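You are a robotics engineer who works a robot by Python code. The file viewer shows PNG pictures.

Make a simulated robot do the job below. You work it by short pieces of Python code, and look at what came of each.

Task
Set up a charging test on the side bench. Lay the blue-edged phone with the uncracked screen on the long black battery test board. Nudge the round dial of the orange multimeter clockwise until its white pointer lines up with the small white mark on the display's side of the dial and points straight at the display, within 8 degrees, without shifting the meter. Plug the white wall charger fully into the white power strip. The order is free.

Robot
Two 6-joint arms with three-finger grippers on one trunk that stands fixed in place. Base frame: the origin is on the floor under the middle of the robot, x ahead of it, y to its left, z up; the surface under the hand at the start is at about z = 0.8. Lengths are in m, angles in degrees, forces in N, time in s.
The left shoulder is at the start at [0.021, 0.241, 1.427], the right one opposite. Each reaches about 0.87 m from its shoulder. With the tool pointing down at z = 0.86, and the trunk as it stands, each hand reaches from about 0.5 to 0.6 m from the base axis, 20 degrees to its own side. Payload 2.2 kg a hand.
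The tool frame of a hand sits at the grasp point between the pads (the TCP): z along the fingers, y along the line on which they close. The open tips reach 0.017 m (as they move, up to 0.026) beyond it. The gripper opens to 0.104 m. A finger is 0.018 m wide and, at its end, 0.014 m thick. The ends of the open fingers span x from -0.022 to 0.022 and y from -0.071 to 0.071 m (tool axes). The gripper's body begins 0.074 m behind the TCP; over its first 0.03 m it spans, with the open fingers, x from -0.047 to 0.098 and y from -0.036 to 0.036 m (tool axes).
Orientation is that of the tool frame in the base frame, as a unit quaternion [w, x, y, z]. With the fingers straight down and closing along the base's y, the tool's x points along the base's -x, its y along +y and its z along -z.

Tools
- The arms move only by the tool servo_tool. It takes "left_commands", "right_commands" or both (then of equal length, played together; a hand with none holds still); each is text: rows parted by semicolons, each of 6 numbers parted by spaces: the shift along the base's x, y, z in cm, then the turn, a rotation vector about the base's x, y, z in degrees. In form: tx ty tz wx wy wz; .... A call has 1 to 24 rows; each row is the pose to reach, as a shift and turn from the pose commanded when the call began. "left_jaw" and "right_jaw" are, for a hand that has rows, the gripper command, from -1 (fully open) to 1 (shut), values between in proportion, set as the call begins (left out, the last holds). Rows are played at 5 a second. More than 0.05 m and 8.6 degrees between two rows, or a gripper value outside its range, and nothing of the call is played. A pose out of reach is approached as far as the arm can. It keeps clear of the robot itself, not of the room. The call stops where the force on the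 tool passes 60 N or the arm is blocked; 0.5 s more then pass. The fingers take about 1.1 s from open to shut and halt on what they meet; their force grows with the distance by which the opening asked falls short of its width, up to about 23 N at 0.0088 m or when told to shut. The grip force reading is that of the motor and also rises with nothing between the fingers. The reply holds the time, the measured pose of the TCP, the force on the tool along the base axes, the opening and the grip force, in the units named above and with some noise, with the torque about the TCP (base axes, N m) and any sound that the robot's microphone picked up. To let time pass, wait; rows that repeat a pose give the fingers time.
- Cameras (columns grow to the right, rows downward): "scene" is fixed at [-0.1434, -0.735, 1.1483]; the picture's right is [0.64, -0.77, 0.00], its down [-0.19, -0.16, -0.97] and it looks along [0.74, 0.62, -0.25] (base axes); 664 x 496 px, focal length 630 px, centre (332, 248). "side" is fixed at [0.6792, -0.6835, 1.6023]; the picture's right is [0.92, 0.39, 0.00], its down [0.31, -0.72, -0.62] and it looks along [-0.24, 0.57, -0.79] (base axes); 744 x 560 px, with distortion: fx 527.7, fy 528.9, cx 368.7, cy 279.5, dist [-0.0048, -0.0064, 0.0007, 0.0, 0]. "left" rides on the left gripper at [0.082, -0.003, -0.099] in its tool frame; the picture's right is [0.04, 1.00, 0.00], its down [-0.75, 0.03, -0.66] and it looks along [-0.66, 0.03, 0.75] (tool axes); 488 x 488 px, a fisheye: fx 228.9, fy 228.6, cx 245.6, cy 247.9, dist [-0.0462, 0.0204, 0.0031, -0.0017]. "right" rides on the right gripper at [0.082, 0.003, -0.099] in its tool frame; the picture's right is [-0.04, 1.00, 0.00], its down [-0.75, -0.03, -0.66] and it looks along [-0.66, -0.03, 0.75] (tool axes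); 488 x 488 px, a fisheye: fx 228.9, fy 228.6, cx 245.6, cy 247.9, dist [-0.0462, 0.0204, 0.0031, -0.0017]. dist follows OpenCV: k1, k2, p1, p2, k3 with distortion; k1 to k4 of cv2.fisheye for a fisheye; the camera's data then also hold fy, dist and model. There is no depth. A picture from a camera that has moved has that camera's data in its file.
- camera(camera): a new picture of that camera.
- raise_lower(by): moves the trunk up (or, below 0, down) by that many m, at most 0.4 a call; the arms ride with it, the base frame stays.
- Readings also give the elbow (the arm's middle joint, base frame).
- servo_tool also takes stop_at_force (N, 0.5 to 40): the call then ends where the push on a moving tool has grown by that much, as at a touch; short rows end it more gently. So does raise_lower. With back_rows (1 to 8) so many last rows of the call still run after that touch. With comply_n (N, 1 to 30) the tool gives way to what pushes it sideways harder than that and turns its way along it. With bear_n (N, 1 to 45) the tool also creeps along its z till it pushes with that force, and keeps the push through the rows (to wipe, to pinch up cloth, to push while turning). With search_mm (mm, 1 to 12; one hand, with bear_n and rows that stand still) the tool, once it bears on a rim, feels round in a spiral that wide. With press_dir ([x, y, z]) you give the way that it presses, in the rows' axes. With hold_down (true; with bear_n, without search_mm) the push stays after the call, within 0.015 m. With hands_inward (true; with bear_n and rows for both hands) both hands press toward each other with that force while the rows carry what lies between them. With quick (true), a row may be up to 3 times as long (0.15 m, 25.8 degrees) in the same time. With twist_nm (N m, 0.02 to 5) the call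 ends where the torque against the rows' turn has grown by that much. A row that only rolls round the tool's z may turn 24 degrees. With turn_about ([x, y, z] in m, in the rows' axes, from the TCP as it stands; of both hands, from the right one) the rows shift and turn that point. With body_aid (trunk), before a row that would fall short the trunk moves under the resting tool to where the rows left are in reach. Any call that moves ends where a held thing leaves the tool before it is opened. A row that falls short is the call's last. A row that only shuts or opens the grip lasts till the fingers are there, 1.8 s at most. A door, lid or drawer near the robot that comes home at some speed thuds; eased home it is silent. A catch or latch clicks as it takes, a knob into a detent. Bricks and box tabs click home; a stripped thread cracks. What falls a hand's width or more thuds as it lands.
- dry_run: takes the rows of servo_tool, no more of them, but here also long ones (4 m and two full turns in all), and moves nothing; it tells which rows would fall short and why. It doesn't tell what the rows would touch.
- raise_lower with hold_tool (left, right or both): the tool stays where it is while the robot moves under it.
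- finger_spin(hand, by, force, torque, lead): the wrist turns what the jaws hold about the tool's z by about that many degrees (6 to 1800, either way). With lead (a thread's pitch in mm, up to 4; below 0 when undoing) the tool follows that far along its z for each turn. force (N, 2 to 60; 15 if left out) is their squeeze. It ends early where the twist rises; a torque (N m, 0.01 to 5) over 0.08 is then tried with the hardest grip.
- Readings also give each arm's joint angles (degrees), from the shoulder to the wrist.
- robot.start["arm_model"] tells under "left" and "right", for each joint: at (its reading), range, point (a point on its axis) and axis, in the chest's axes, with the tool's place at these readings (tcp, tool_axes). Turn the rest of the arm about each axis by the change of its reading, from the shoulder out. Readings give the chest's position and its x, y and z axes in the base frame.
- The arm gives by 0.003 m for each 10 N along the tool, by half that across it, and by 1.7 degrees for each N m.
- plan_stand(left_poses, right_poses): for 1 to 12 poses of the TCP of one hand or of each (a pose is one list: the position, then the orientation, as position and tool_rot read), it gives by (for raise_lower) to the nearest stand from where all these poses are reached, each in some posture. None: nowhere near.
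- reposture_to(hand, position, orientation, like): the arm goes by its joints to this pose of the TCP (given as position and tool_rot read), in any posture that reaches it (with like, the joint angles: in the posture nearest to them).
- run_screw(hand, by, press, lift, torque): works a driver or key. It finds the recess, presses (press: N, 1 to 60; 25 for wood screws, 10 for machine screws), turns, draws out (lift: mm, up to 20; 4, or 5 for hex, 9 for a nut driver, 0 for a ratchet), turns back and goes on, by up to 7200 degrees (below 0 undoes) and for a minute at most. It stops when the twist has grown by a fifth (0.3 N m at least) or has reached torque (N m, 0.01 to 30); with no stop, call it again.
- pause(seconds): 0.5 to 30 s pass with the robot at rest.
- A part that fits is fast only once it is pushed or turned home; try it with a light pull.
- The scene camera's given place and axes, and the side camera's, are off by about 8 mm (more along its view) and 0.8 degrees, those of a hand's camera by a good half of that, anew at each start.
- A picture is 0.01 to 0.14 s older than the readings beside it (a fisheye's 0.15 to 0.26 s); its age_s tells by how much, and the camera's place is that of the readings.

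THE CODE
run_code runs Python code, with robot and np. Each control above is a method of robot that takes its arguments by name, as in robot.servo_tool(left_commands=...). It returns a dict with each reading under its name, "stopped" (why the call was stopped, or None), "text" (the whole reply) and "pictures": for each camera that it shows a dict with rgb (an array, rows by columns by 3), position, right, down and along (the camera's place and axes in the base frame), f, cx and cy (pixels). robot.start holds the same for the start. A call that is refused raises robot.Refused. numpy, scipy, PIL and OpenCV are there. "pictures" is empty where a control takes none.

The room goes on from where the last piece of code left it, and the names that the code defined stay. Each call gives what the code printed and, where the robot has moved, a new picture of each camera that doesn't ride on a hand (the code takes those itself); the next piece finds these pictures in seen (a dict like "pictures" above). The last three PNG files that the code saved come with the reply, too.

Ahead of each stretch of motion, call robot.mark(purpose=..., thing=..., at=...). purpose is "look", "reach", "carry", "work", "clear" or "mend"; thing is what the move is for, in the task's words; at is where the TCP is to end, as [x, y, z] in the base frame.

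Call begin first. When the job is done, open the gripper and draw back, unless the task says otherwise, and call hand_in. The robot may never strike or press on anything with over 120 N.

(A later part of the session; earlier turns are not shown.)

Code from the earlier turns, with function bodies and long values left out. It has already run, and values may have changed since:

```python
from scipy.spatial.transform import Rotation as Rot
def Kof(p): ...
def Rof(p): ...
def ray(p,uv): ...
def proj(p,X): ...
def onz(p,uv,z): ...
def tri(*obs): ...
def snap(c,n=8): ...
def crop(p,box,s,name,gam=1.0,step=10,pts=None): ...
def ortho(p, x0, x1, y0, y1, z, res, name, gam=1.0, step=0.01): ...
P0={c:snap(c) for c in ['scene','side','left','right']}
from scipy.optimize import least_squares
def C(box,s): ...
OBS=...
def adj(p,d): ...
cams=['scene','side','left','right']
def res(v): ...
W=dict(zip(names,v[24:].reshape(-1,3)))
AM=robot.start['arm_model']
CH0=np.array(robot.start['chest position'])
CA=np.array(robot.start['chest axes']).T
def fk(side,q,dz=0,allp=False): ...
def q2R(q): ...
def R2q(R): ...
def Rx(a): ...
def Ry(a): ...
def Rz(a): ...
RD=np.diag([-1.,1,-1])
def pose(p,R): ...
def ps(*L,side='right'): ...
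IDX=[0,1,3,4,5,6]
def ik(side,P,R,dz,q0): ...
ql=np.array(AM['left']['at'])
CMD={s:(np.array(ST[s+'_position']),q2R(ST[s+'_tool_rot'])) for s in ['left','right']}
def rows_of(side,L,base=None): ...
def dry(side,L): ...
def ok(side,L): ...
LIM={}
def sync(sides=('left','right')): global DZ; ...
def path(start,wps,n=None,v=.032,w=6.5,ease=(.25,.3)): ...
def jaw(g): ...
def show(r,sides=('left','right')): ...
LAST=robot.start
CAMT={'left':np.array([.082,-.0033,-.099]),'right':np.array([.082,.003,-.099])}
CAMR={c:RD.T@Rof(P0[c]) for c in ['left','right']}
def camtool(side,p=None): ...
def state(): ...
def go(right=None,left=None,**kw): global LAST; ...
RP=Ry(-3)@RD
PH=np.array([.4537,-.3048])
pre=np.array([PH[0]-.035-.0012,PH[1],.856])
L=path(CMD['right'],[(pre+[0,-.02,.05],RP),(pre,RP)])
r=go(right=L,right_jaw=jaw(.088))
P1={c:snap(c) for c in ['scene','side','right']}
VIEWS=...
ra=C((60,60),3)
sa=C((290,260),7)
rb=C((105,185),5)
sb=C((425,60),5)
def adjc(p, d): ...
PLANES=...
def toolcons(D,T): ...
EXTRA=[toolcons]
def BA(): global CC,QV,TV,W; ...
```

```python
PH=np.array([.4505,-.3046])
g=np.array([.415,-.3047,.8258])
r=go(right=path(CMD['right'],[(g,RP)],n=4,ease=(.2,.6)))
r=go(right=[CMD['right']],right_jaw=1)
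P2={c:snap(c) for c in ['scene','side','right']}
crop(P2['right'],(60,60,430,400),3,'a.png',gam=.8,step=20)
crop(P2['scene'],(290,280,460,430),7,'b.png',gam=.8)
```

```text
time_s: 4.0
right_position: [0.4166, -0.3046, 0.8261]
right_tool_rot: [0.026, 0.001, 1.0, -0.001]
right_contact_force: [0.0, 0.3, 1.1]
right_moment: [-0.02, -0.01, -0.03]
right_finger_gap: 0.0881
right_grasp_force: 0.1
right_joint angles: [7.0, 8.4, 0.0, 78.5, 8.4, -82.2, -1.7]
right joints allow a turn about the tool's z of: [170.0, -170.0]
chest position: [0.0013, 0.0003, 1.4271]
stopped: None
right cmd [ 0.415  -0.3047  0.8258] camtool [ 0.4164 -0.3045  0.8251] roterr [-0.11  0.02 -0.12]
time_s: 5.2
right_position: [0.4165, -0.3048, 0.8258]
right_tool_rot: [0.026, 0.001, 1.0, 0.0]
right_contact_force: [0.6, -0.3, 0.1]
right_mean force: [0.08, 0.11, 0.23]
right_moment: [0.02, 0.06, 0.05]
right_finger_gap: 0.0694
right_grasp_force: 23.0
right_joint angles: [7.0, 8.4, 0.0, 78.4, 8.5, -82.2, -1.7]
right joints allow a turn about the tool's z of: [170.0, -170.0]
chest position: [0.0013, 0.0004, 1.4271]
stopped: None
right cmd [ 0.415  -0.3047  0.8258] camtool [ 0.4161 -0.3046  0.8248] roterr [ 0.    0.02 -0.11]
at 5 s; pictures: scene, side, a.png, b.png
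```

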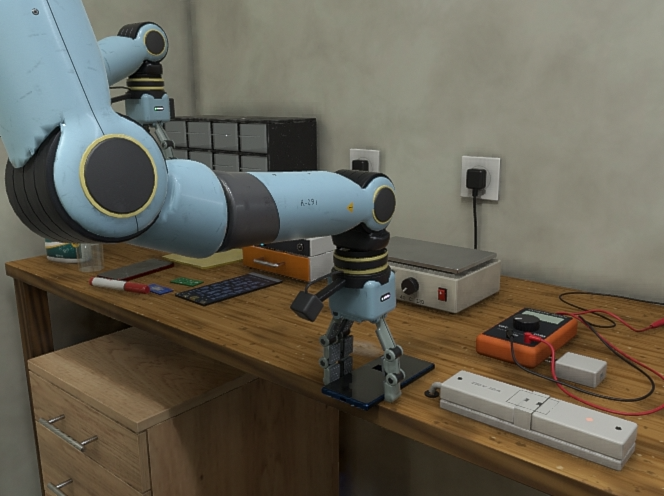

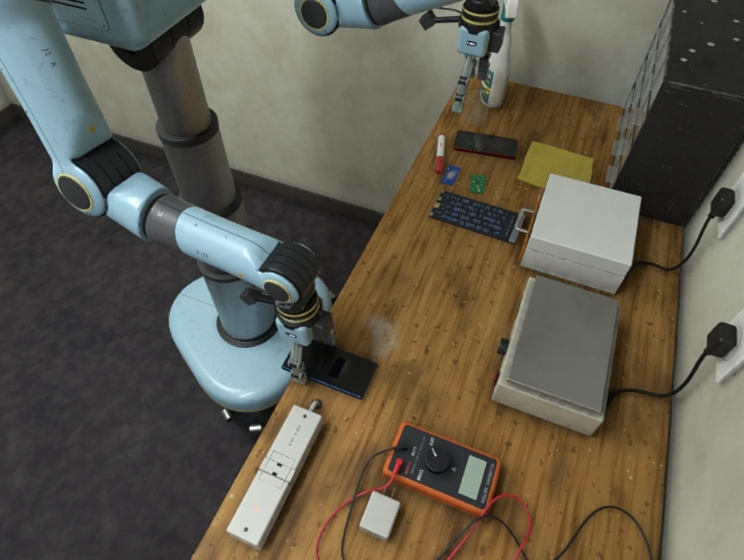

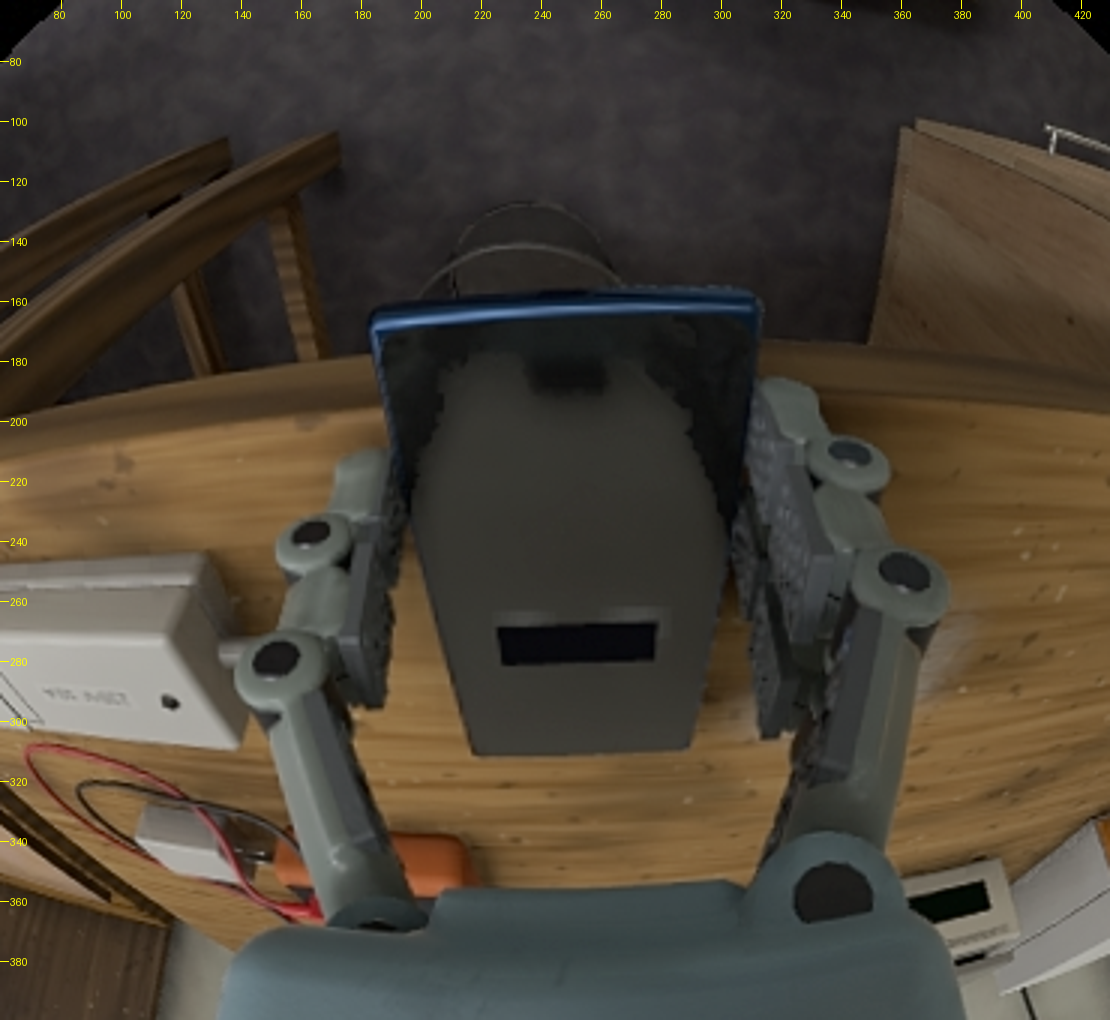

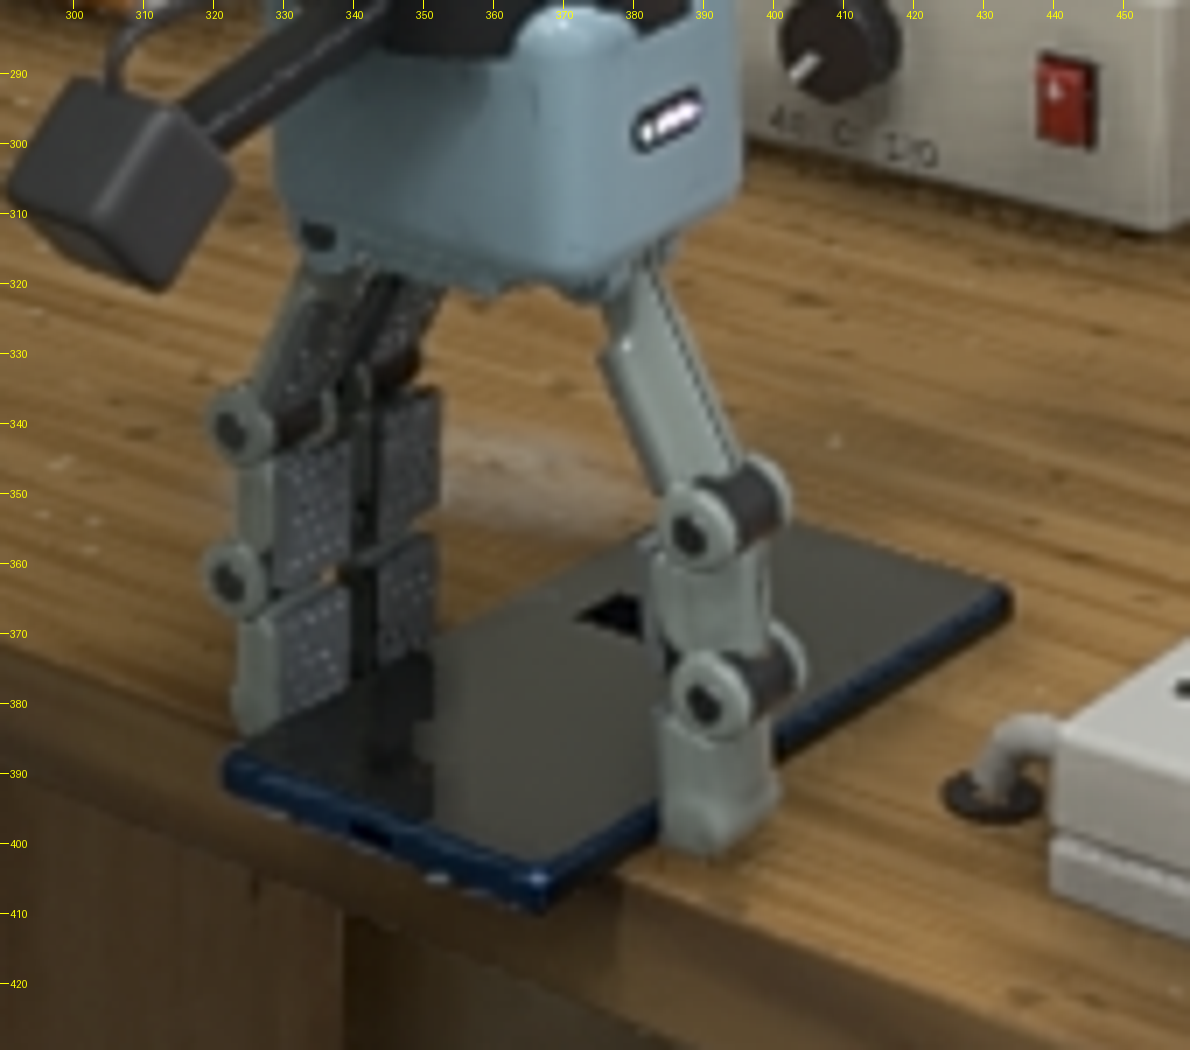

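```python
def lim(q): return np.interp(q[0],list(LIM),list(LIM.values()))
def chk(side,L,dz,q0,every=1):
    q=np.array(q0,float)
    for i,(p,R) in enumerate(L):
        q,e=ik(side,np.array(p),R,dz,q); rg=np.array(AM[side]['range'])
        bad=[j for j in IDX if not rg[j,0]+1<=q[j]<=rg[j,1]-1]
        if i%every==0 or bad or e>.02 or i==len(L)-1 or q[1]<lim(q)+1: print(i,np.round(p,3),np.round(q[IDX],1),'err %.2f'%e,'chestmargin %.1f'%(q[1]-lim(q)),'BAD' if bad else '')
    return q
GR=(np.array([.4163,-.3047,.8255]),RP)
PHT=GR[1].T@(np.array([.4505,-.3047,.8085])-GR[0]); print(PHT)
RH=Ry(-14)@Rz(90)@RP; pH=np.array([.59,-.20,1.112])+.212*RH[:,2]
RL=Rz(-90)@RP; RLH=Ry(-20)@RL; pLH=np.array([.59,.22,1.15])+.212*RLH[:,2]
for dz in [0,-.1,-.2,-.3]:
    chk('right',[(pH,RH)],dz,ql); chk('left',[(pLH,RLH)],dz,ql)
print('relay')
for x in [.62,.625,.63]:
    chk('right',[([x,-.036,.8258],Rz(90)@RP)],-.3,ql); chk('left',[([x,.035,.8258],RL)],-.3,ql)
chk('left',[([.622,.14,.831],Rz(-90)@RL)],-.3,[60,-10,0,40,0,-100,170])
chk('left',[([.622,.14,.831],Ry(3)@RD),([.622,.14,.87],Ry(3)@RD)],-.3,[60,-10,0,40,0,-100,0])
chk('left',[([.625,.035,.8258],Rz(90)@Ry(3)@RD)],-.3,ql)
```

```text
[-0.0333  0.      0.0188]
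0 [ 0.641 -0.189  0.907] [ 46.1  -3.7  31.4  -0.2 -63.3 -88. ] err 0.00 chestmargin 12.3 
0 [0.662 0.209 0.951] [ 42.7  -2.1  44.8   1.2 -67.3 -89.6] err 0.00 chestmargin 13.2 
0 [ 0.641 -0.189  0.907] [ 42.2  -4.3  56.7  -0.8 -84.7 -87.9] err 0.00 chestmargin 10.9 
0 [0.662 0.209 0.951] [ 43.1  -2.4  62.3   0.8 -85.1 -89.1] err 0.00 chestmargin 13.0 
0 [ 0.641 -0.189  0.907] [ 46.3  -4.7  67.7  -1.  -99.7 -87.7] err 0.00 chestmargin 11.2 
0 [0.662 0.209 0.951] [ 48.8  -2.6  70.3   0.8 -98.9 -88.7] err 0.00 chestmargin 13.9 
0 [ 0.641 -0.189  0.907] [  54.3   -4.9   71.7   -0.8 -111.7  -87.1] err 0.00 chestmargin 12.6 
0 [0.662 0.209 0.951] [  58.1   -2.6   71.9    1.  -109.7  -88.1] err 0.00 chestmargin 15.6 
relay
0 [ 0.62  -0.036  0.826] [  59.9  -19.    43.2   -6.8 -103.3  -75.1] err 0.00 chestmargin -0.4 
0 [0.62  0.035 0.826] [  60.   -19.1   42.8   -6.8 -103.1  -75. ] err 0.00 chestmargin -0.5 
0 [ 0.625 -0.036  0.826] [  61.5  -18.7   40.1   -6.1 -101.8  -74.9] err 0.00 chestmargin 0.2 
0 [0.625 0.035 0.826] [  61.7  -18.8   39.8   -6.1 -101.6  -74.7] err 0.00 chestmargin 0.1 
0 [ 0.63  -0.036  0.826] [  63.3  -18.3   36.8   -5.4 -100.2  -74.6] err 0.00 chestmargin 0.8 
0 [0.63  0.035 0.826] [ 63.5 -18.5  36.3  -5.4 -99.9 -74.4] err 0.00 chestmargin 0.7 
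0 [0.622 0.14  0.831] [  58.7  -10.2   48.6   -5.2 -110.4  187.1] err 0.00 chestmargin 8.2 BAD
0 [0.622 0.14  0.831] [  58.7  -10.2   48.7   -5.2 -110.5    7.1] err 0.00 chestmargin 8.2 
1 [0.622 0.14  0.87 ] [  61.2  -10.3   50.8   -5.  -115.1    7.2] err 0.00 chestmargin 8.5 BAD
0 [0.625 0.035 0.826] [  61.7  -18.8   39.7   -6.1 -101.6  105.3] err 0.00 chestmargin 0.1
at 5 s; pictures: none, as the robot has not moved
```

```python
RL=Rz(90)@Ry(4)@RD
for dz in [-.2,-.22,-.24,-.26,-.28,-.3]:
    o=[]
    for x in [.61,.62,.625,.63,.635,.64]:
        q,e=ik('right',np.array([x,-.039,.8258]),Rz(90)@RP,dz,ql); q2,e2=ik('left',np.array([x,.035,.8262]),RL,dz,ql)
        o.append('%.3f: J4 %.0f m %.1f/%.1f'%(x,q[3],q[1]-lim(q),q2[1]-lim(q2)))
    print(dz,' | '.join(o))
```

```text
-0.2 0.610: J4 35 m -0.3/-0.3 | 0.620: J4 26 m 1.3/1.2 | 0.625: J4 18 m 2.2/2.2 | 0.630: J4 11 m 3.0/2.9 | 0.635: J4 11 m 3.1/3.0 | 0.640: J4 11 m 3.3/3.2
-0.22 0.610: J4 39 m -0.7/-0.8 | 0.620: J4 32 m 0.7/0.6 | 0.625: J4 27 m 1.4/1.4 | 0.630: J4 20 m 2.3/2.3 | 0.635: J4 11 m 3.3/3.2 | 0.640: J4 11 m 3.4/3.3
-0.24 0.610: J4 43 m -1.0/-1.1 | 0.620: J4 36 m 0.3/0.2 | 0.625: J4 32 m 1.0/0.9 | 0.630: J4 27 m 1.7/1.6 | 0.635: J4 20 m 2.5/2.5 | 0.640: J4 11 m 3.4/3.3
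-0.26 0.610: J4 45 m -1.2/-1.3 | 0.620: J4 39 m 0.0/-0.1 | 0.625: J4 36 m 0.7/0.6 | 0.630: J4 32 m 1.3/1.2 | 0.635: J4 27 m 2.0/1.9 | 0.640: J4 19 m 2.9/2.9
-0.28 0.610: J4 47 m -1.4/-1.4 | 0.620: J4 42 m -0.1/-0.2 | 0.625: J4 39 m 0.5/0.4 | 0.630: J4 35 m 1.1/1.0 | 0.635: J4 31 m 1.7/1.7 | 0.640: J4 25 m 2.4/2.4
-0.3 0.610: J4 49 m -1.4/-1.5 | 0.620: J4 44 m -0.2/-0.2 | 0.625: J4 41 m 0.4/0.3 | 0.630: J4 37 m 1.0/0.9 | 0.635: J4 34 m 1.6/1.5 | 0.640: J4 29 m 2.2/2.2
at 5 s; pictures: none, as the robot has not moved
```

```python
RR=Rz(100)@RP; pR=np.array([.637,-.030,.8255])
robot.mark(purpose='carry',thing='blue-edged phone',at=pR.tolist())
CMD['right']=(np.array([.416,-.3046,.8255]),RP)
r=go(right=path(CMD['right'],[([.419,-.304,.838],RP),([.432,-.299,.85],RP)],n=4,ease=(.5,.2)))
P3={c:snap(c) for c in ['scene','right']}
crop(P3['right'],(60,60,430,400),3,'a.png',gam=.8,step=20)
crop(P3['scene'],(290,280,460,430),7,'b.png',gam=.8)
```

```text
time_s: 6.4
right_position: [0.4312, -0.3, 0.8506]
right_tool_rot: [0.025, -0.001, 1.0, 0.0]
right_contact_force: [0.1, 0.0, -1.6]
right_moment: [0.01, 0.06, 0.0]
right_finger_gap: 0.0694
right_grasp_force: 22.7
right_joint angles: [9.1, 7.8, 0.0, 80.5, 7.8, -86.5, -1.3]
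right joints allow a turn about the tool's z of: [170.0, -170.0]
chest position: [0.0015, 0.0004, 1.4271]
stopped: None
right cmd [ 0.432 -0.299  0.85 ] camtool [ 0.4306 -0.2999  0.8505] roterr [-0.    0.14  0.11]
at 6 s; pictures: scene, side, a.png, b.png
```

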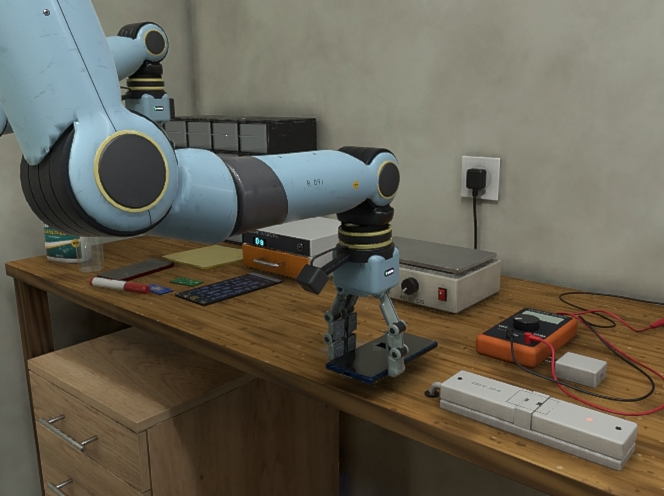

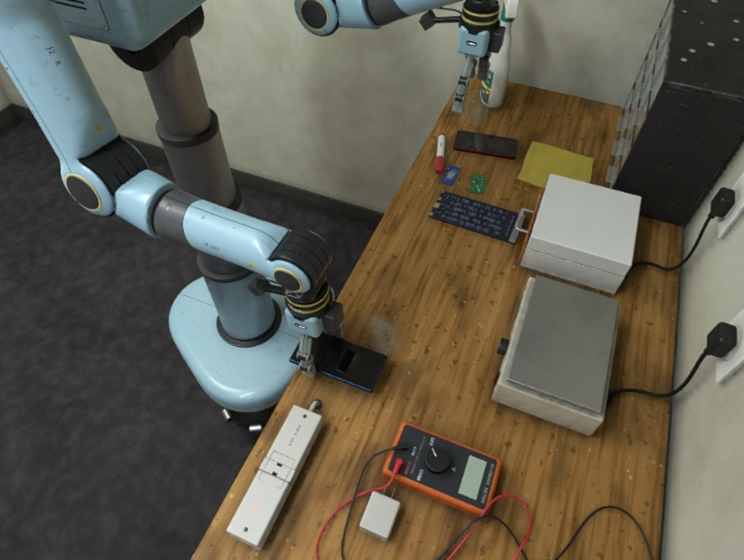

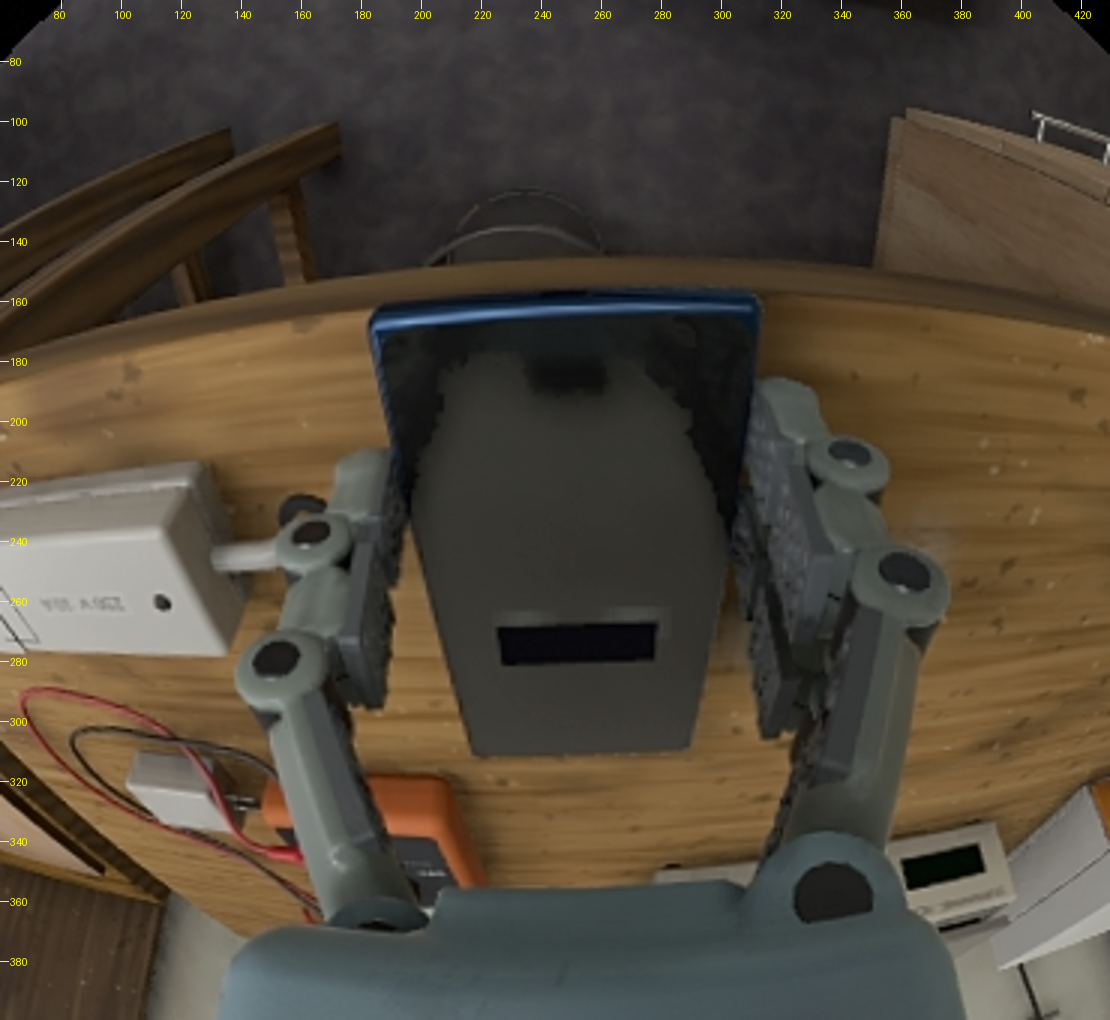

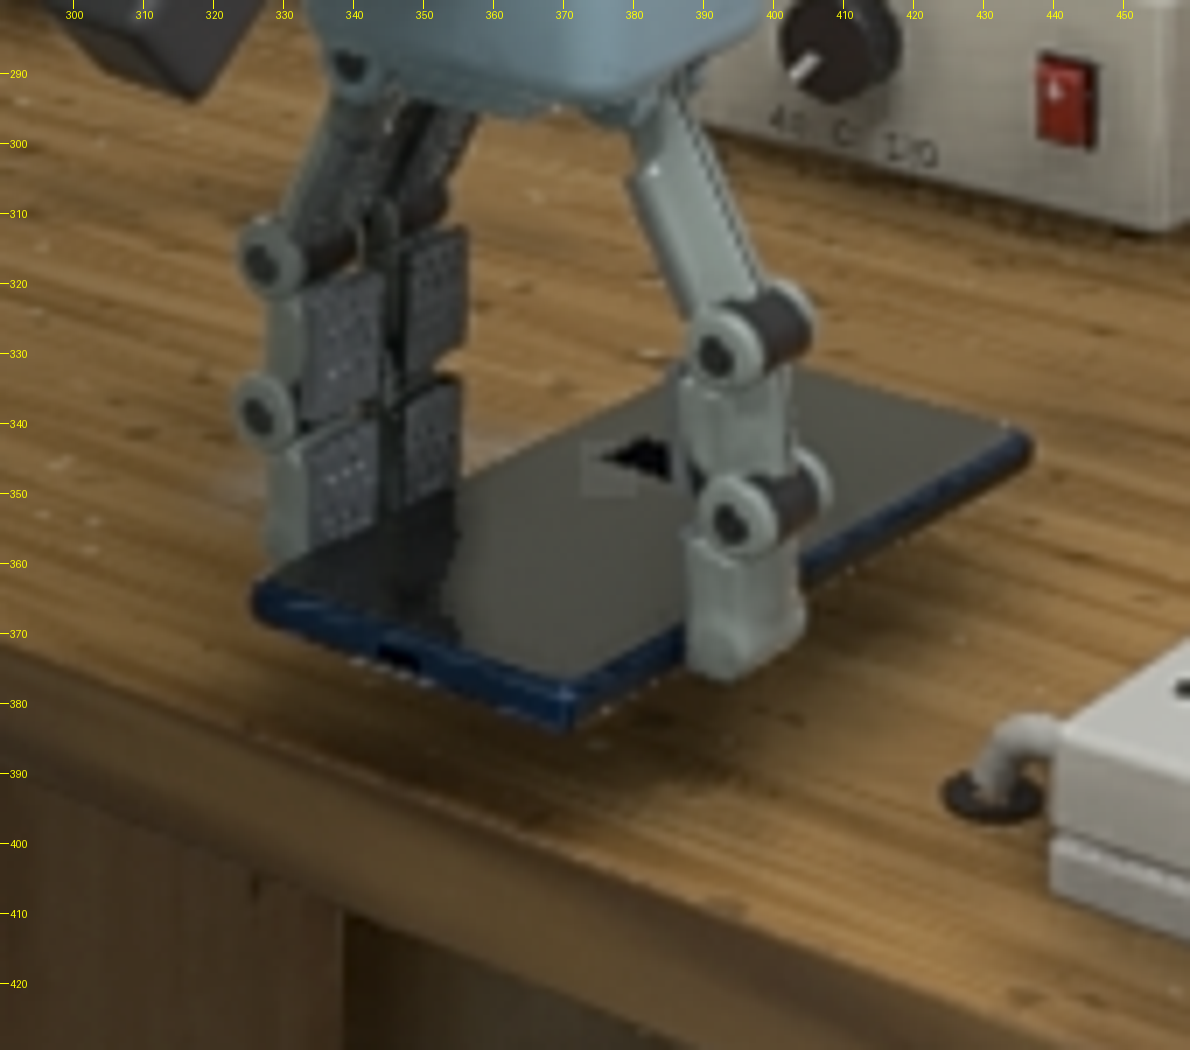

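```python
RH=Ry(-14)@Rz(95)@RP; pH=np.array([.588,-.17,1.112])+.212*RH[:,2]
RL=Rz(100)@Ry(3.5)@RD; RLH=Ry(-20)@RL; pLH=np.array([.59,.22,1.15])+.212*RLH[:,2]
Lr=path(CMD['right'],[(pH,RH)],n=18,ease=(.15,.25)); Ll=path(CMD['left'],[(pLH,RLH)],n=18,ease=(.15,.25))
chk('right',Lr,0,LAST['right_joint angles'],6); chk('left',Ll,0,LAST['left_joint angles'],6)
chk('right',[(pH,RH)],-.3,ql); chk('left',[(pLH,RLH)],-.3,ql)
a,b=dry('right',Lr),dry('left',Ll); print(a,b)
if a.startswith('every') and b.startswith('every'):
    r=go(right=Lr,left=Ll,left_jaw=jaw(.082))
    if not r['stopped']:
        r=robot.raise_lower(by=-.30,hold_tool='both'); LAST=r; show(r)
```

```text
0 [ 0.435 -0.297  0.851] [  9.7   7.5  79.7   7.3 -86.2  -2.6] err 0.00 chestmargin 16.1 
6 [ 0.514 -0.243  0.873] [ 20.7  -0.2  68.9  -1.3 -81.7 -37.2] err 0.00 chestmargin 9.5 
12 [ 0.597 -0.187  0.895] [ 34.7  -5.   49.8  -3.7 -72.1 -74. ] err 0.00 chestmargin 8.2 
17 [ 0.638 -0.159  0.906] [ 46.4  -6.4  30.6  -2.7 -63.  -90.3] err 0.00 chestmargin 9.6 
0 [0.504 0.241 1.027] [  27.     0.    87.9    0.3 -114.6    1.4] err 0.00 chestmargin 11.2 BAD
6 [0.567 0.228 0.998] [ 32.    1.   73.8   6.8 -98.5  39.7] err 0.00 chestmargin 13.4 
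12 [0.631 0.214 0.967] [ 37.4  -0.7  57.8   5.3 -78.3  80.3] err 0.00 chestmargin 13.3 
17 [0.664 0.207 0.952] [ 42.7  -2.1  44.8   1.6 -66.7 100.2] err 0.00 chestmargin 13.2 
0 [ 0.638 -0.159  0.906] [  54.2   -8.6   71.3   -3.8 -111.6  -90.9] err 0.00 chestmargin 8.9 
0 [0.664 0.207 0.952] [  58.1   -2.6   71.9    1.4 -109.1  102.1] err 0.00 chestmargin 15.6 
every row is in reach every row is in reach
time_s: 11.3
left_position: [0.6638, 0.2073, 0.9508]
left_tool_rot: [-0.091, 0.751, -0.636, 0.156]
left_contact_force: [0.0, -0.1, -0.2]
left_moment: [0.0, -0.04, 0.01]
left_finger_gap: 0.0821
left_grasp_force: 0.0
left_joint angles: [42.4, -2.0, 0.0, 45.5, 1.9, -67.2, 100.2]
right_position: [0.637, -0.1591, 0.907]
right_tool_rot: [-0.1, 0.734, -0.668, 0.071]
right_contact_force: [0.1, 0.0, -2.4]
right_moment: [-0.08, -0.02, -0.01]
right_finger_gap: 0.0694
right_grasp_force: 22.5
right_joint angles: [45.0, -6.6, 0.0, 33.3, -3.1, -64.3, -90.4]
left joints allow a turn about the tool's z of: [270.0, -70.0]
right joints allow a turn about the tool's z of: [260.0, -80.0]
chest position: [0.0014, 0.0004, 1.4271]
stopped: None
right cmd [ 0.6383 -0.1589  0.9063] camtool [ 0.6362 -0.1598  0.9054] roterr [-0.02 -0.04  0.02]
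left cmd [0.6645 0.2073 0.9519] camtool [0.6625 0.2082 0.952 ] roterr [-0.12  0.11  0.06]
time_s: 15.8
left_position: [0.6637, 0.2079, 0.9525]
left_tool_rot: [-0.091, 0.751, -0.636, 0.156]
left_contact_force: [0.0, -0.7, 0.1]
left_moment: [0.0, 0.01, 0.02]
left_finger_gap: 0.0821
left_grasp_force: 0.1
left_joint angles: [55.7, -2.7, 0.0, 78.9, 1.4, -109.4, 102.0]
right_position: [0.6375, -0.159, 0.9077]
right_tool_rot: [-0.1, 0.734, -0.668, 0.071]
right_contact_force: [-0.3, 0.3, -1.8]
right_moment: [-0.1, 0.03, -0.04]
right_finger_gap: 0.0694
right_grasp_force: 22.6
right_joint angles: [51.9, -9.4, 0.0, 77.8, -5.3, -111.3, -91.8]
right hand out of reach, approached as far as the arm can: row 1
chest position: [0.02, 0.0007, 1.1632]
stopped: None
at 16 s; pictures: scene, side
```

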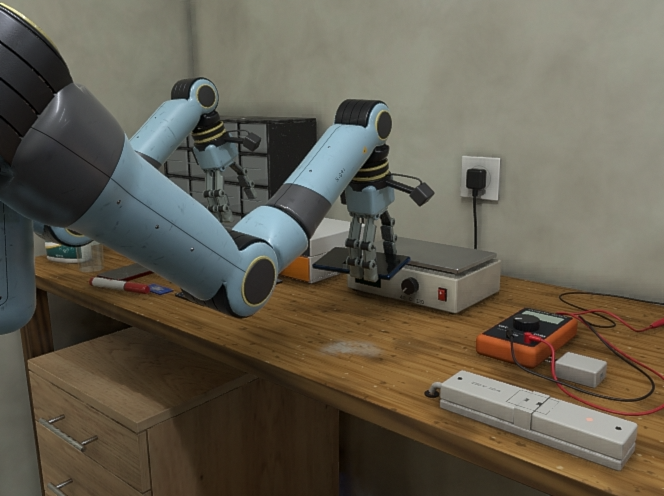

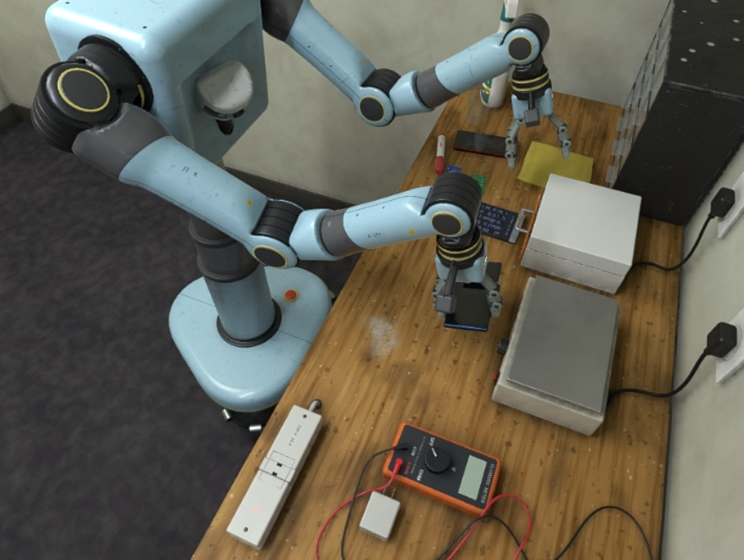

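```python
print(LAST['text'])
def setchest():
    global CH0,CA
    CH0=np.array(LAST['chest position']); CA=Rot.from_matrix(np.array(LAST['chest axes']).T).as_matrix()
setchest()
for s in ['left','right']: print(fk(s,LAST[s+'_joint angles'])[0],LAST[s+'_position'],camtool(s)[0],CMD[s][0])
for x in [.62,.63,.64,.645,.65,.655,.66]:
    o=[]
    for y in [-.03,-.035,-.04,-.045,-.05]:
        q,e=ik('right',np.array([x,y,.8258]),RR,0,ql)
        o.append('%.3f J4 %.0f m %.1f %s'%(y,q[3],q[1]-lim(q),ok('right',[([x,y-.03,.84],RR),([x,y,.8258],RR)])))
    print('R',x,' | '.join(o))
for x in [.61,.62,.625,.63,.64]:
    o=[]
    for y in [.035,.04,.045,.05,.06]:
        q,e=ik('left',np.array([x,y,.8258]),RL,0,ql)
        o.append('%.3f J4 %.0f m %.1f %s'%(y,q[3],q[1]-lim(q),ok('left',[([x,y+.03,.84],RL),([x,y,.8258],RL)])))
    print('L',x,' | '.join(o))
```

```text
time_s: 15.8
left_position: [0.6637, 0.2079, 0.9525]
left_tool_rot: [-0.091, 0.751, -0.636, 0.156]
left_contact_force: [0.0, -0.7, 0.1]
left_moment: [0.0, 0.01, 0.02]
left_finger_gap: 0.0821
left_grasp_force: 0.1
left_joint angles: [55.7, -2.7, 0.0, 78.9, 1.4, -109.4, 102.0]
left_elbow: [0.3275, 0.2244, 0.9716]
right_position: [0.6375, -0.159, 0.9077]
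right_tool_rot: [-0.1, 0.734, -0.668, 0.071]
right_contact_force: [-0.3, 0.3, -1.8]
right_moment: [-0.1, 0.03, -0.04]
right_finger_gap: 0.0694
right_grasp_force: 22.6
right_joint angles: [51.9, -9.4, 0.0, 77.8, -5.3, -111.3, -91.8]
right_elbow: [0.3099, -0.1845, 0.9534]
right hand out of reach, approached as far as the arm can: row 1
trunk travel left (down, up): [-0.356, 0.386]
chest position: [0.02, 0.0007, 1.1632]
chest axes: [[0.9967, 0.0, -0.0807], [0.0, 1.0, 0.0], [0.0807, 0.0, 0.9967]]
[0.6617 0.2081 0.9522] [0.6637, 0.2079, 0.9525] [0.663  0.2073 0.952 ] [0.6645 0.2073 0.9519]
[ 0.6352 -0.1576  0.907 ] [0.6375, -0.159, 0.9077] [ 0.6374 -0.1603  0.9068] [ 0.6383 -0.1589  0.9063]
R 0.62 -0.030 J4 48 m -1.8 False | -0.035 J4 49 m -1.5 False | -0.040 J4 50 m -1.1 False | -0.045 J4 50 m -0.8 False | -0.050 J4 51 m -0.4 False
R 0.63 -0.030 J4 42 m -0.7 False | -0.035 J4 43 m -0.3 False | -0.040 J4 44 m 0.0 False | -0.045 J4 45 m 0.4 True | -0.050 J4 46 m 0.7 True
R 0.64 -0.030 J4 36 m 0.5 True | -0.035 J4 37 m 0.8 True | -0.040 J4 38 m 1.1 True | -0.045 J4 39 m 1.5 True | -0.050 J4 40 m 1.8 True
R 0.645 -0.030 J4 32 m 1.2 True | -0.035 J4 33 m 1.4 True | -0.040 J4 35 m 1.7 True | -0.045 J4 36 m 2.0 True | -0.050 J4 37 m 2.4 True
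R 0.65 -0.030 J4 27 m 1.9 True | -0.035 J4 29 m 2.1 True | -0.040 J4 30 m 2.4 True | -0.045 J4 32 m 2.7 True | -0.050 J4 33 m 3.0 True
R 0.655 -0.030 J4 20 m 2.4 True | -0.035 J4 23 m 2.7 True | -0.040 J4 25 m 3.0 True | -0.045 J4 27 m 3.3 True | -0.050 J4 28 m 3.6 True
R 0.66 -0.030 J4 11 m 3.0 True | -0.035 J4 11 m 3.4 True | -0.040 J4 15 m 3.7 True | -0.045 J4 19 m 3.9 True | -0.050 J4 22 m 4.2 True
L 0.61 0.035 J4 55 m -3.2 False | 0.040 J4 56 m -2.8 False | 0.045 J4 56 m -2.4 False | 0.050 J4 57 m -2.0 False | 0.060 J4 58 m -1.2 False
L 0.62 0.035 J4 51 m -2.0 False | 0.040 J4 51 m -1.6 False | 0.045 J4 52 m -1.3 False | 0.050 J4 53 m -0.9 False | 0.060 J4 54 m -0.1 True
L 0.625 0.035 J4 48 m -1.4 False | 0.040 J4 49 m -1.0 False | 0.045 J4 50 m -0.7 False | 0.050 J4 51 m -0.3 True | 0.060 J4 52 m 0.5 True
L 0.63 0.035 J4 46 m -0.8 False | 0.040 J4 47 m -0.4 False | 0.045 J4 47 m -0.1 True | 0.050 J4 48 m 0.3 True | 0.060 J4 50 m 1.0 True
L 0.64 0.035 J4 40 m 0.3 True | 0.040 J4 41 m 0.7 True | 0.045 J4 42 m 1.0 True | 0.050 J4 43 m 1.4 True | 0.060 J4 44 m 2.1 True
at 16 s; pictures: scene, side
```

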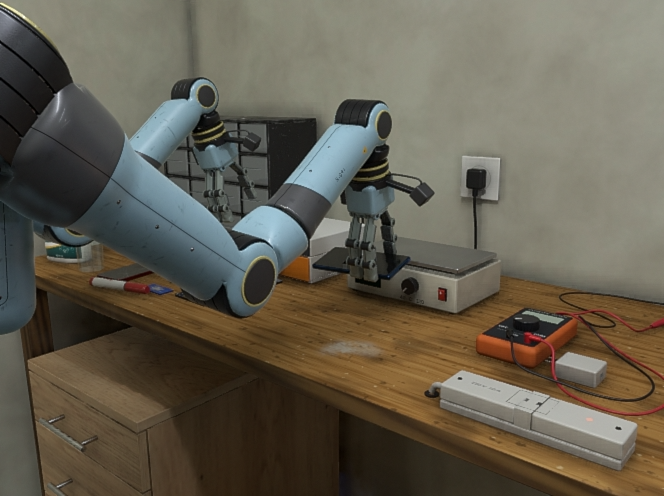

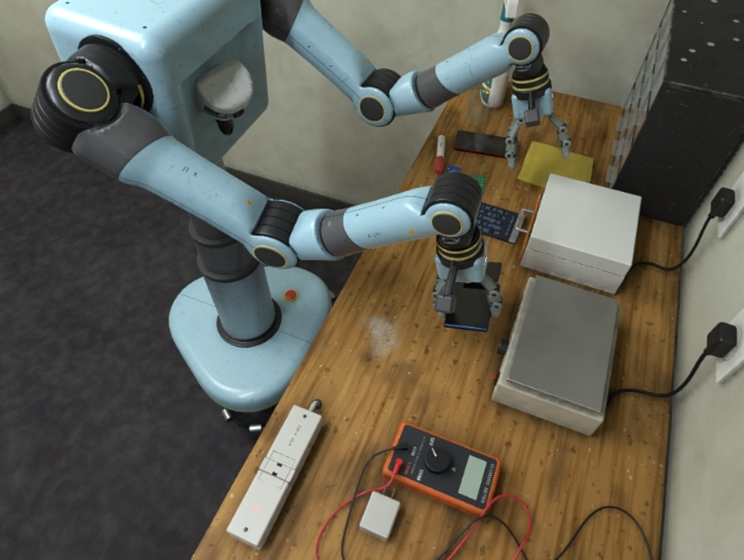

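```python
CMD['right']=(np.array([.6378,-.1592,.9068]),RH)
pR=np.array([.642,-.030,.8255])
L=path(CMD['right'],[([.643,-.075,.858],Ry(-2)@Rz(99)@RP),([.6425,-.036,.836],RR),(pR,RR)],n=12,ease=(.2,.6))
chk('right',L,0,LAST['right_joint angles'],2)
a=dry('right',L); print(a)
if a.startswith('every'):
    r=go(right=L)
    P4={c:snap(c) for c in ['scene','side','right']}
    crop(P4['right'],(60,60,430,400),3,'a.png',gam=.8,step=20)
    crop(P4['scene'],(230,200,400,330),7,'b.png',gam=.8)
```

```text
0 [ 0.638 -0.155  0.904] [  52.8   -9.4   75.7   -5.  -111.   -91.6] err 0.00 chestmargin 7.8 
2 [ 0.641 -0.126  0.887] [  56.   -11.9   66.1   -5.9 -110.   -90.7] err 0.00 chestmargin 5.9 
4 [ 0.643 -0.089  0.866] [  59.8  -14.7   54.    -6.2 -106.8  -88.7] err 0.00 chestmargin 3.9 
6 [ 0.643 -0.057  0.849] [  63.   -16.9   44.2   -6.1 -102.6  -86.5] err 0.00 chestmargin 2.1 
8 [ 0.643 -0.037  0.837] [ 65.2 -18.3  37.3  -5.9 -98.8 -84.9] err 0.00 chestmargin 1.1 
9 [ 0.642 -0.033  0.831] [ 65.5 -18.5  35.6  -6.  -97.4 -84.5] err 0.00 chestmargin 0.9 
10 [ 0.642 -0.031  0.827] [ 65.6 -18.7  34.7  -6.  -96.6 -84.3] err 0.00 chestmargin 0.8 
11 [ 0.642 -0.03   0.825] [ 65.6 -18.7  34.4  -6.  -96.3 -84.2] err 0.00 chestmargin 0.8 
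every row is in reach
time_s: 18.5
right_position: [0.6412, -0.0295, 0.8267]
right_tool_rot: [-0.017, 0.767, -0.641, -0.02]
right_contact_force: [0.4, 0.0, -1.1]
right_moment: [-0.05, -0.06, 0.0]
right_finger_gap: 0.0694
right_grasp_force: 22.6
right_joint angles: [64.6, -19.0, 0.0, 36.4, -6.4, -97.3, -84.4]
right joints allow a turn about the tool's z of: [250.0, -80.0]
chest position: [0.0198, 0.0009, 1.1633]
stopped: None
right cmd [ 0.642  -0.03    0.8255] camtool [ 0.6398 -0.0301  0.8255] roterr [ 0.01 -0.02  0.23]
at 18 s; pictures: scene, side, a.png, b.png
```

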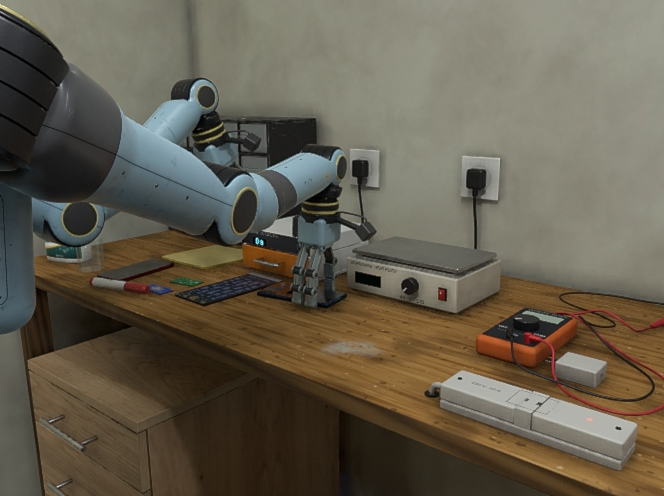

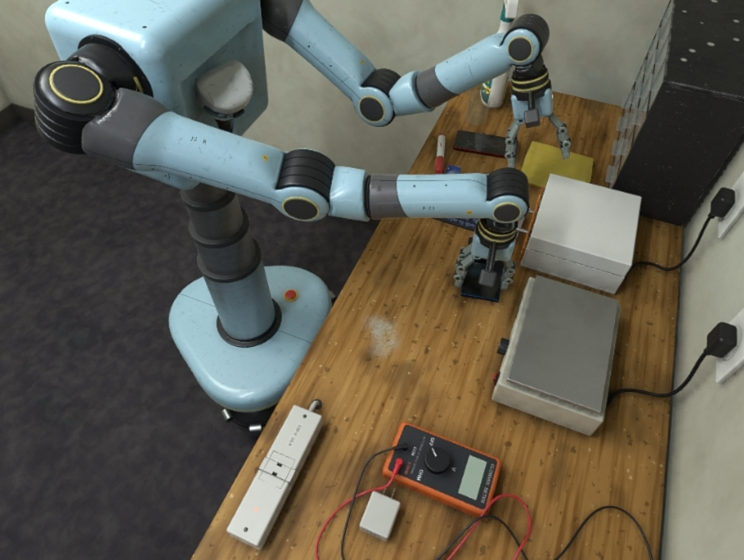

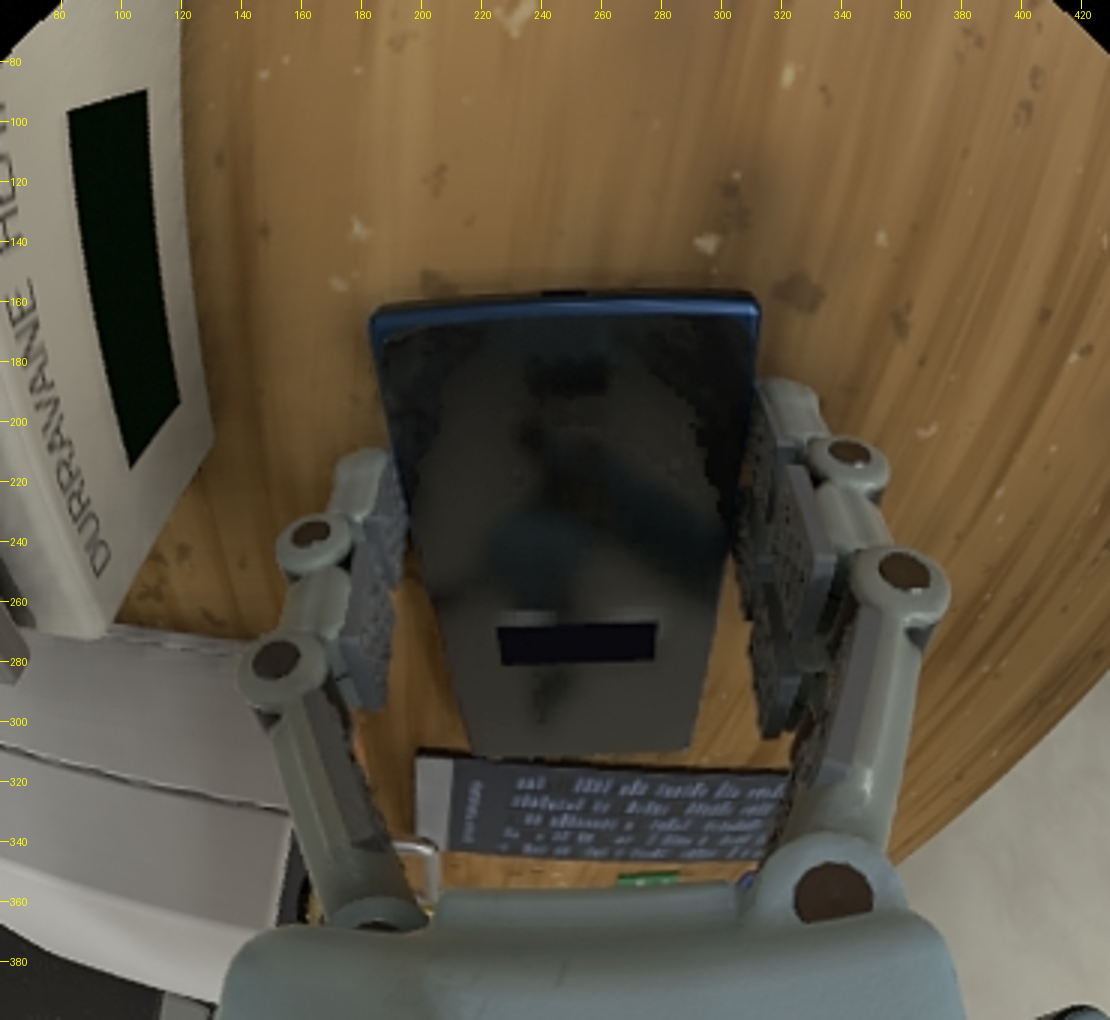

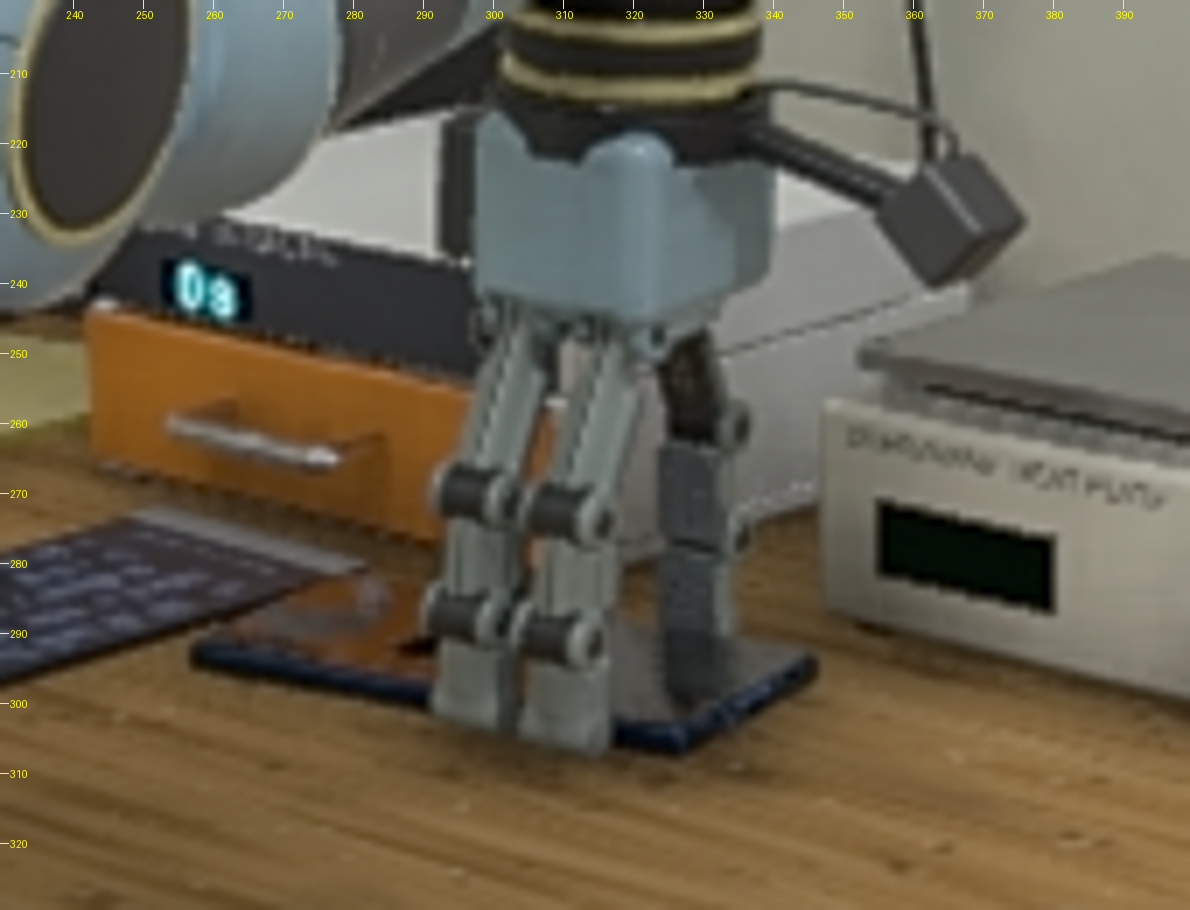

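```python
robot.mark(purpose='clear',thing='blue-edged phone',at=[.642,-.030,.825])
r=go(right=[(pR-[0,0,.0007],RR)],right_jaw=jaw(.084))
DIAL=np.array([.6707,-.4008])
RDI=Rz(45)@RD
RL=Rz(100)@Rx(1)@Ry(5)@RD
ax=Rz(100)[:,0]
pL=np.array([.6276,.0433,0])-.02*RL[:,2]; pL[2]=.826
Lr=path(CMD['right'],[([.643,-.037,.845],RR),([.655,-.12,.872],Rz(90)@RP),([.668,-.30,.888],Rz(60)@RD),([DIAL[0]+.001,DIAL[1],.885],RDI)],n=19,ease=(.35,.25))
Ll=path(CMD['left'],[(pL+[.006,.06,.055],Ry(-5)@RL),(pL+[0,.010,.022],RL)],n=17,ease=(.5,.3)); Ll=[CMD['left']]*2+Ll
chk('right',Lr,0,LAST['right_joint angles'],4); chk('left',Ll+[(pL,RL)],0,LAST['left_joint angles'],4)
chk('right',[([DIAL[0]+.001,DIAL[1],.856],RDI)],0,ql)
a,b=dry('right',Lr+[([DIAL[0]+.001,DIAL[1],.856],RDI)]),dry('left',Ll+[(pL,RL)]); print(a,b)
if a.startswith('every') and b.startswith('every'):
    robot.mark(purpose='reach',thing='blue-edged phone',at=pL.tolist())
    r=go(right=Lr,left=Ll)
    P5={c:snap(c) for c in ['scene','side','right','left']}
    crop(P5['left'],(60,60,430,400),3,'a.png',gam=.7,step=20)
    crop(P5['scene'],(230,200,400,330),7,'b.png',gam=.8)
    crop(P5['side'],(420,190,570,320),7,'c.png',gam=.8)
```

```text
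time_s: 19.0
right_position: [0.6406, -0.0304, 0.8259]
right_tool_rot: [-0.017, 0.767, -0.641, -0.02]
right_contact_force: [0.3, -0.3, -0.5]
right_moment: [0.02, 0.0, -0.03]
right_finger_gap: 0.0844
right_grasp_force: 0.1
right_joint angles: [64.5, -19.0, 0.0, 36.4, -6.5, -97.3, -84.5]
right joints allow a turn about the tool's z of: [250.0, -80.0]
chest position: [0.0197, 0.0007, 1.1633]
stopped: None
right cmd [ 0.642  -0.03    0.8248] camtool [ 0.64   -0.0292  0.8252] roterr [ 0.01 -0.02  0.23]
0 [ 0.642 -0.03   0.827] [ 65.6 -18.7  34.7  -6.  -96.6 -84.3] err 0.00 chestmargin 0.8 
1 [ 0.642 -0.032  0.834] [ 65.6 -18.6  35.9  -6.  -97.8 -84.4] err 0.00 chestmargin 0.8 
4 [ 0.648 -0.067  0.861] [  65.1  -15.8   42.6   -4.8 -103.6  -84.6] err 0.00 chestmargin 3.6 
8 [ 0.66  -0.177  0.88 ] [  64.6   -5.5   48.8   -0.6 -108.6  -76.6] err 0.00 chestmargin 13.8 
12 [ 0.668 -0.294  0.888] [  67.5    5.3   44.7    2.5 -107.7  -64.8] err 0.00 chestmargin 25.0 
16 [ 0.671 -0.389  0.886] [  73.5   13.6   31.1    5.  -100.5  -58.6] err 0.00 chestmargin 33.9 
18 [ 0.672 -0.401  0.885] [ 75.1  14.6  27.6   4.9 -98.6 -58. ] err 0.00 chestmargin 34.9 
0 [0.664 0.207 0.952] [  56.    -2.9   78.1    1.  -108.9  101.8] err 0.00 chestmargin 15.0 
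4 [0.661 0.2   0.946] [  56.    -3.8   77.4    0.5 -109.5  102.2] err 0.00 chestmargin 14.1 
8 [0.649 0.165 0.922] [  55.7   -7.5   73.7   -1.6 -111.4  104.1] err 0.00 chestmargin 10.3 
12 [0.634 0.108 0.883] [  56.3  -13.2   64.4   -4.3 -110.8  108. ] err 0.00 chestmargin 4.8 
16 [0.628 0.061 0.852] [  58.5  -16.9   53.4   -5.2 -106.8  112.1] err 0.00 chestmargin 1.4 
19 [0.628 0.045 0.826] [  58.5  -18.    48.1   -5.6 -102.2  113.4] err 0.00 chestmargin 0.4 
0 [ 0.672 -0.401  0.856] [ 74.8  14.4  22.9   4.8 -93.7 -58.2] err 0.00 chestmargin 34.7 
every row is in reach left hand would fall short: row 14, 15, 16, 17, 18, 19, 20 (row 14: the arm would meet the other arm; short by 0.007 m and 1.0 degrees; another posture of the arm reaches the last pose; with body_aid the robot looks for a place from which the rows are in reach)
at 19 s; pictures: scene, side
```

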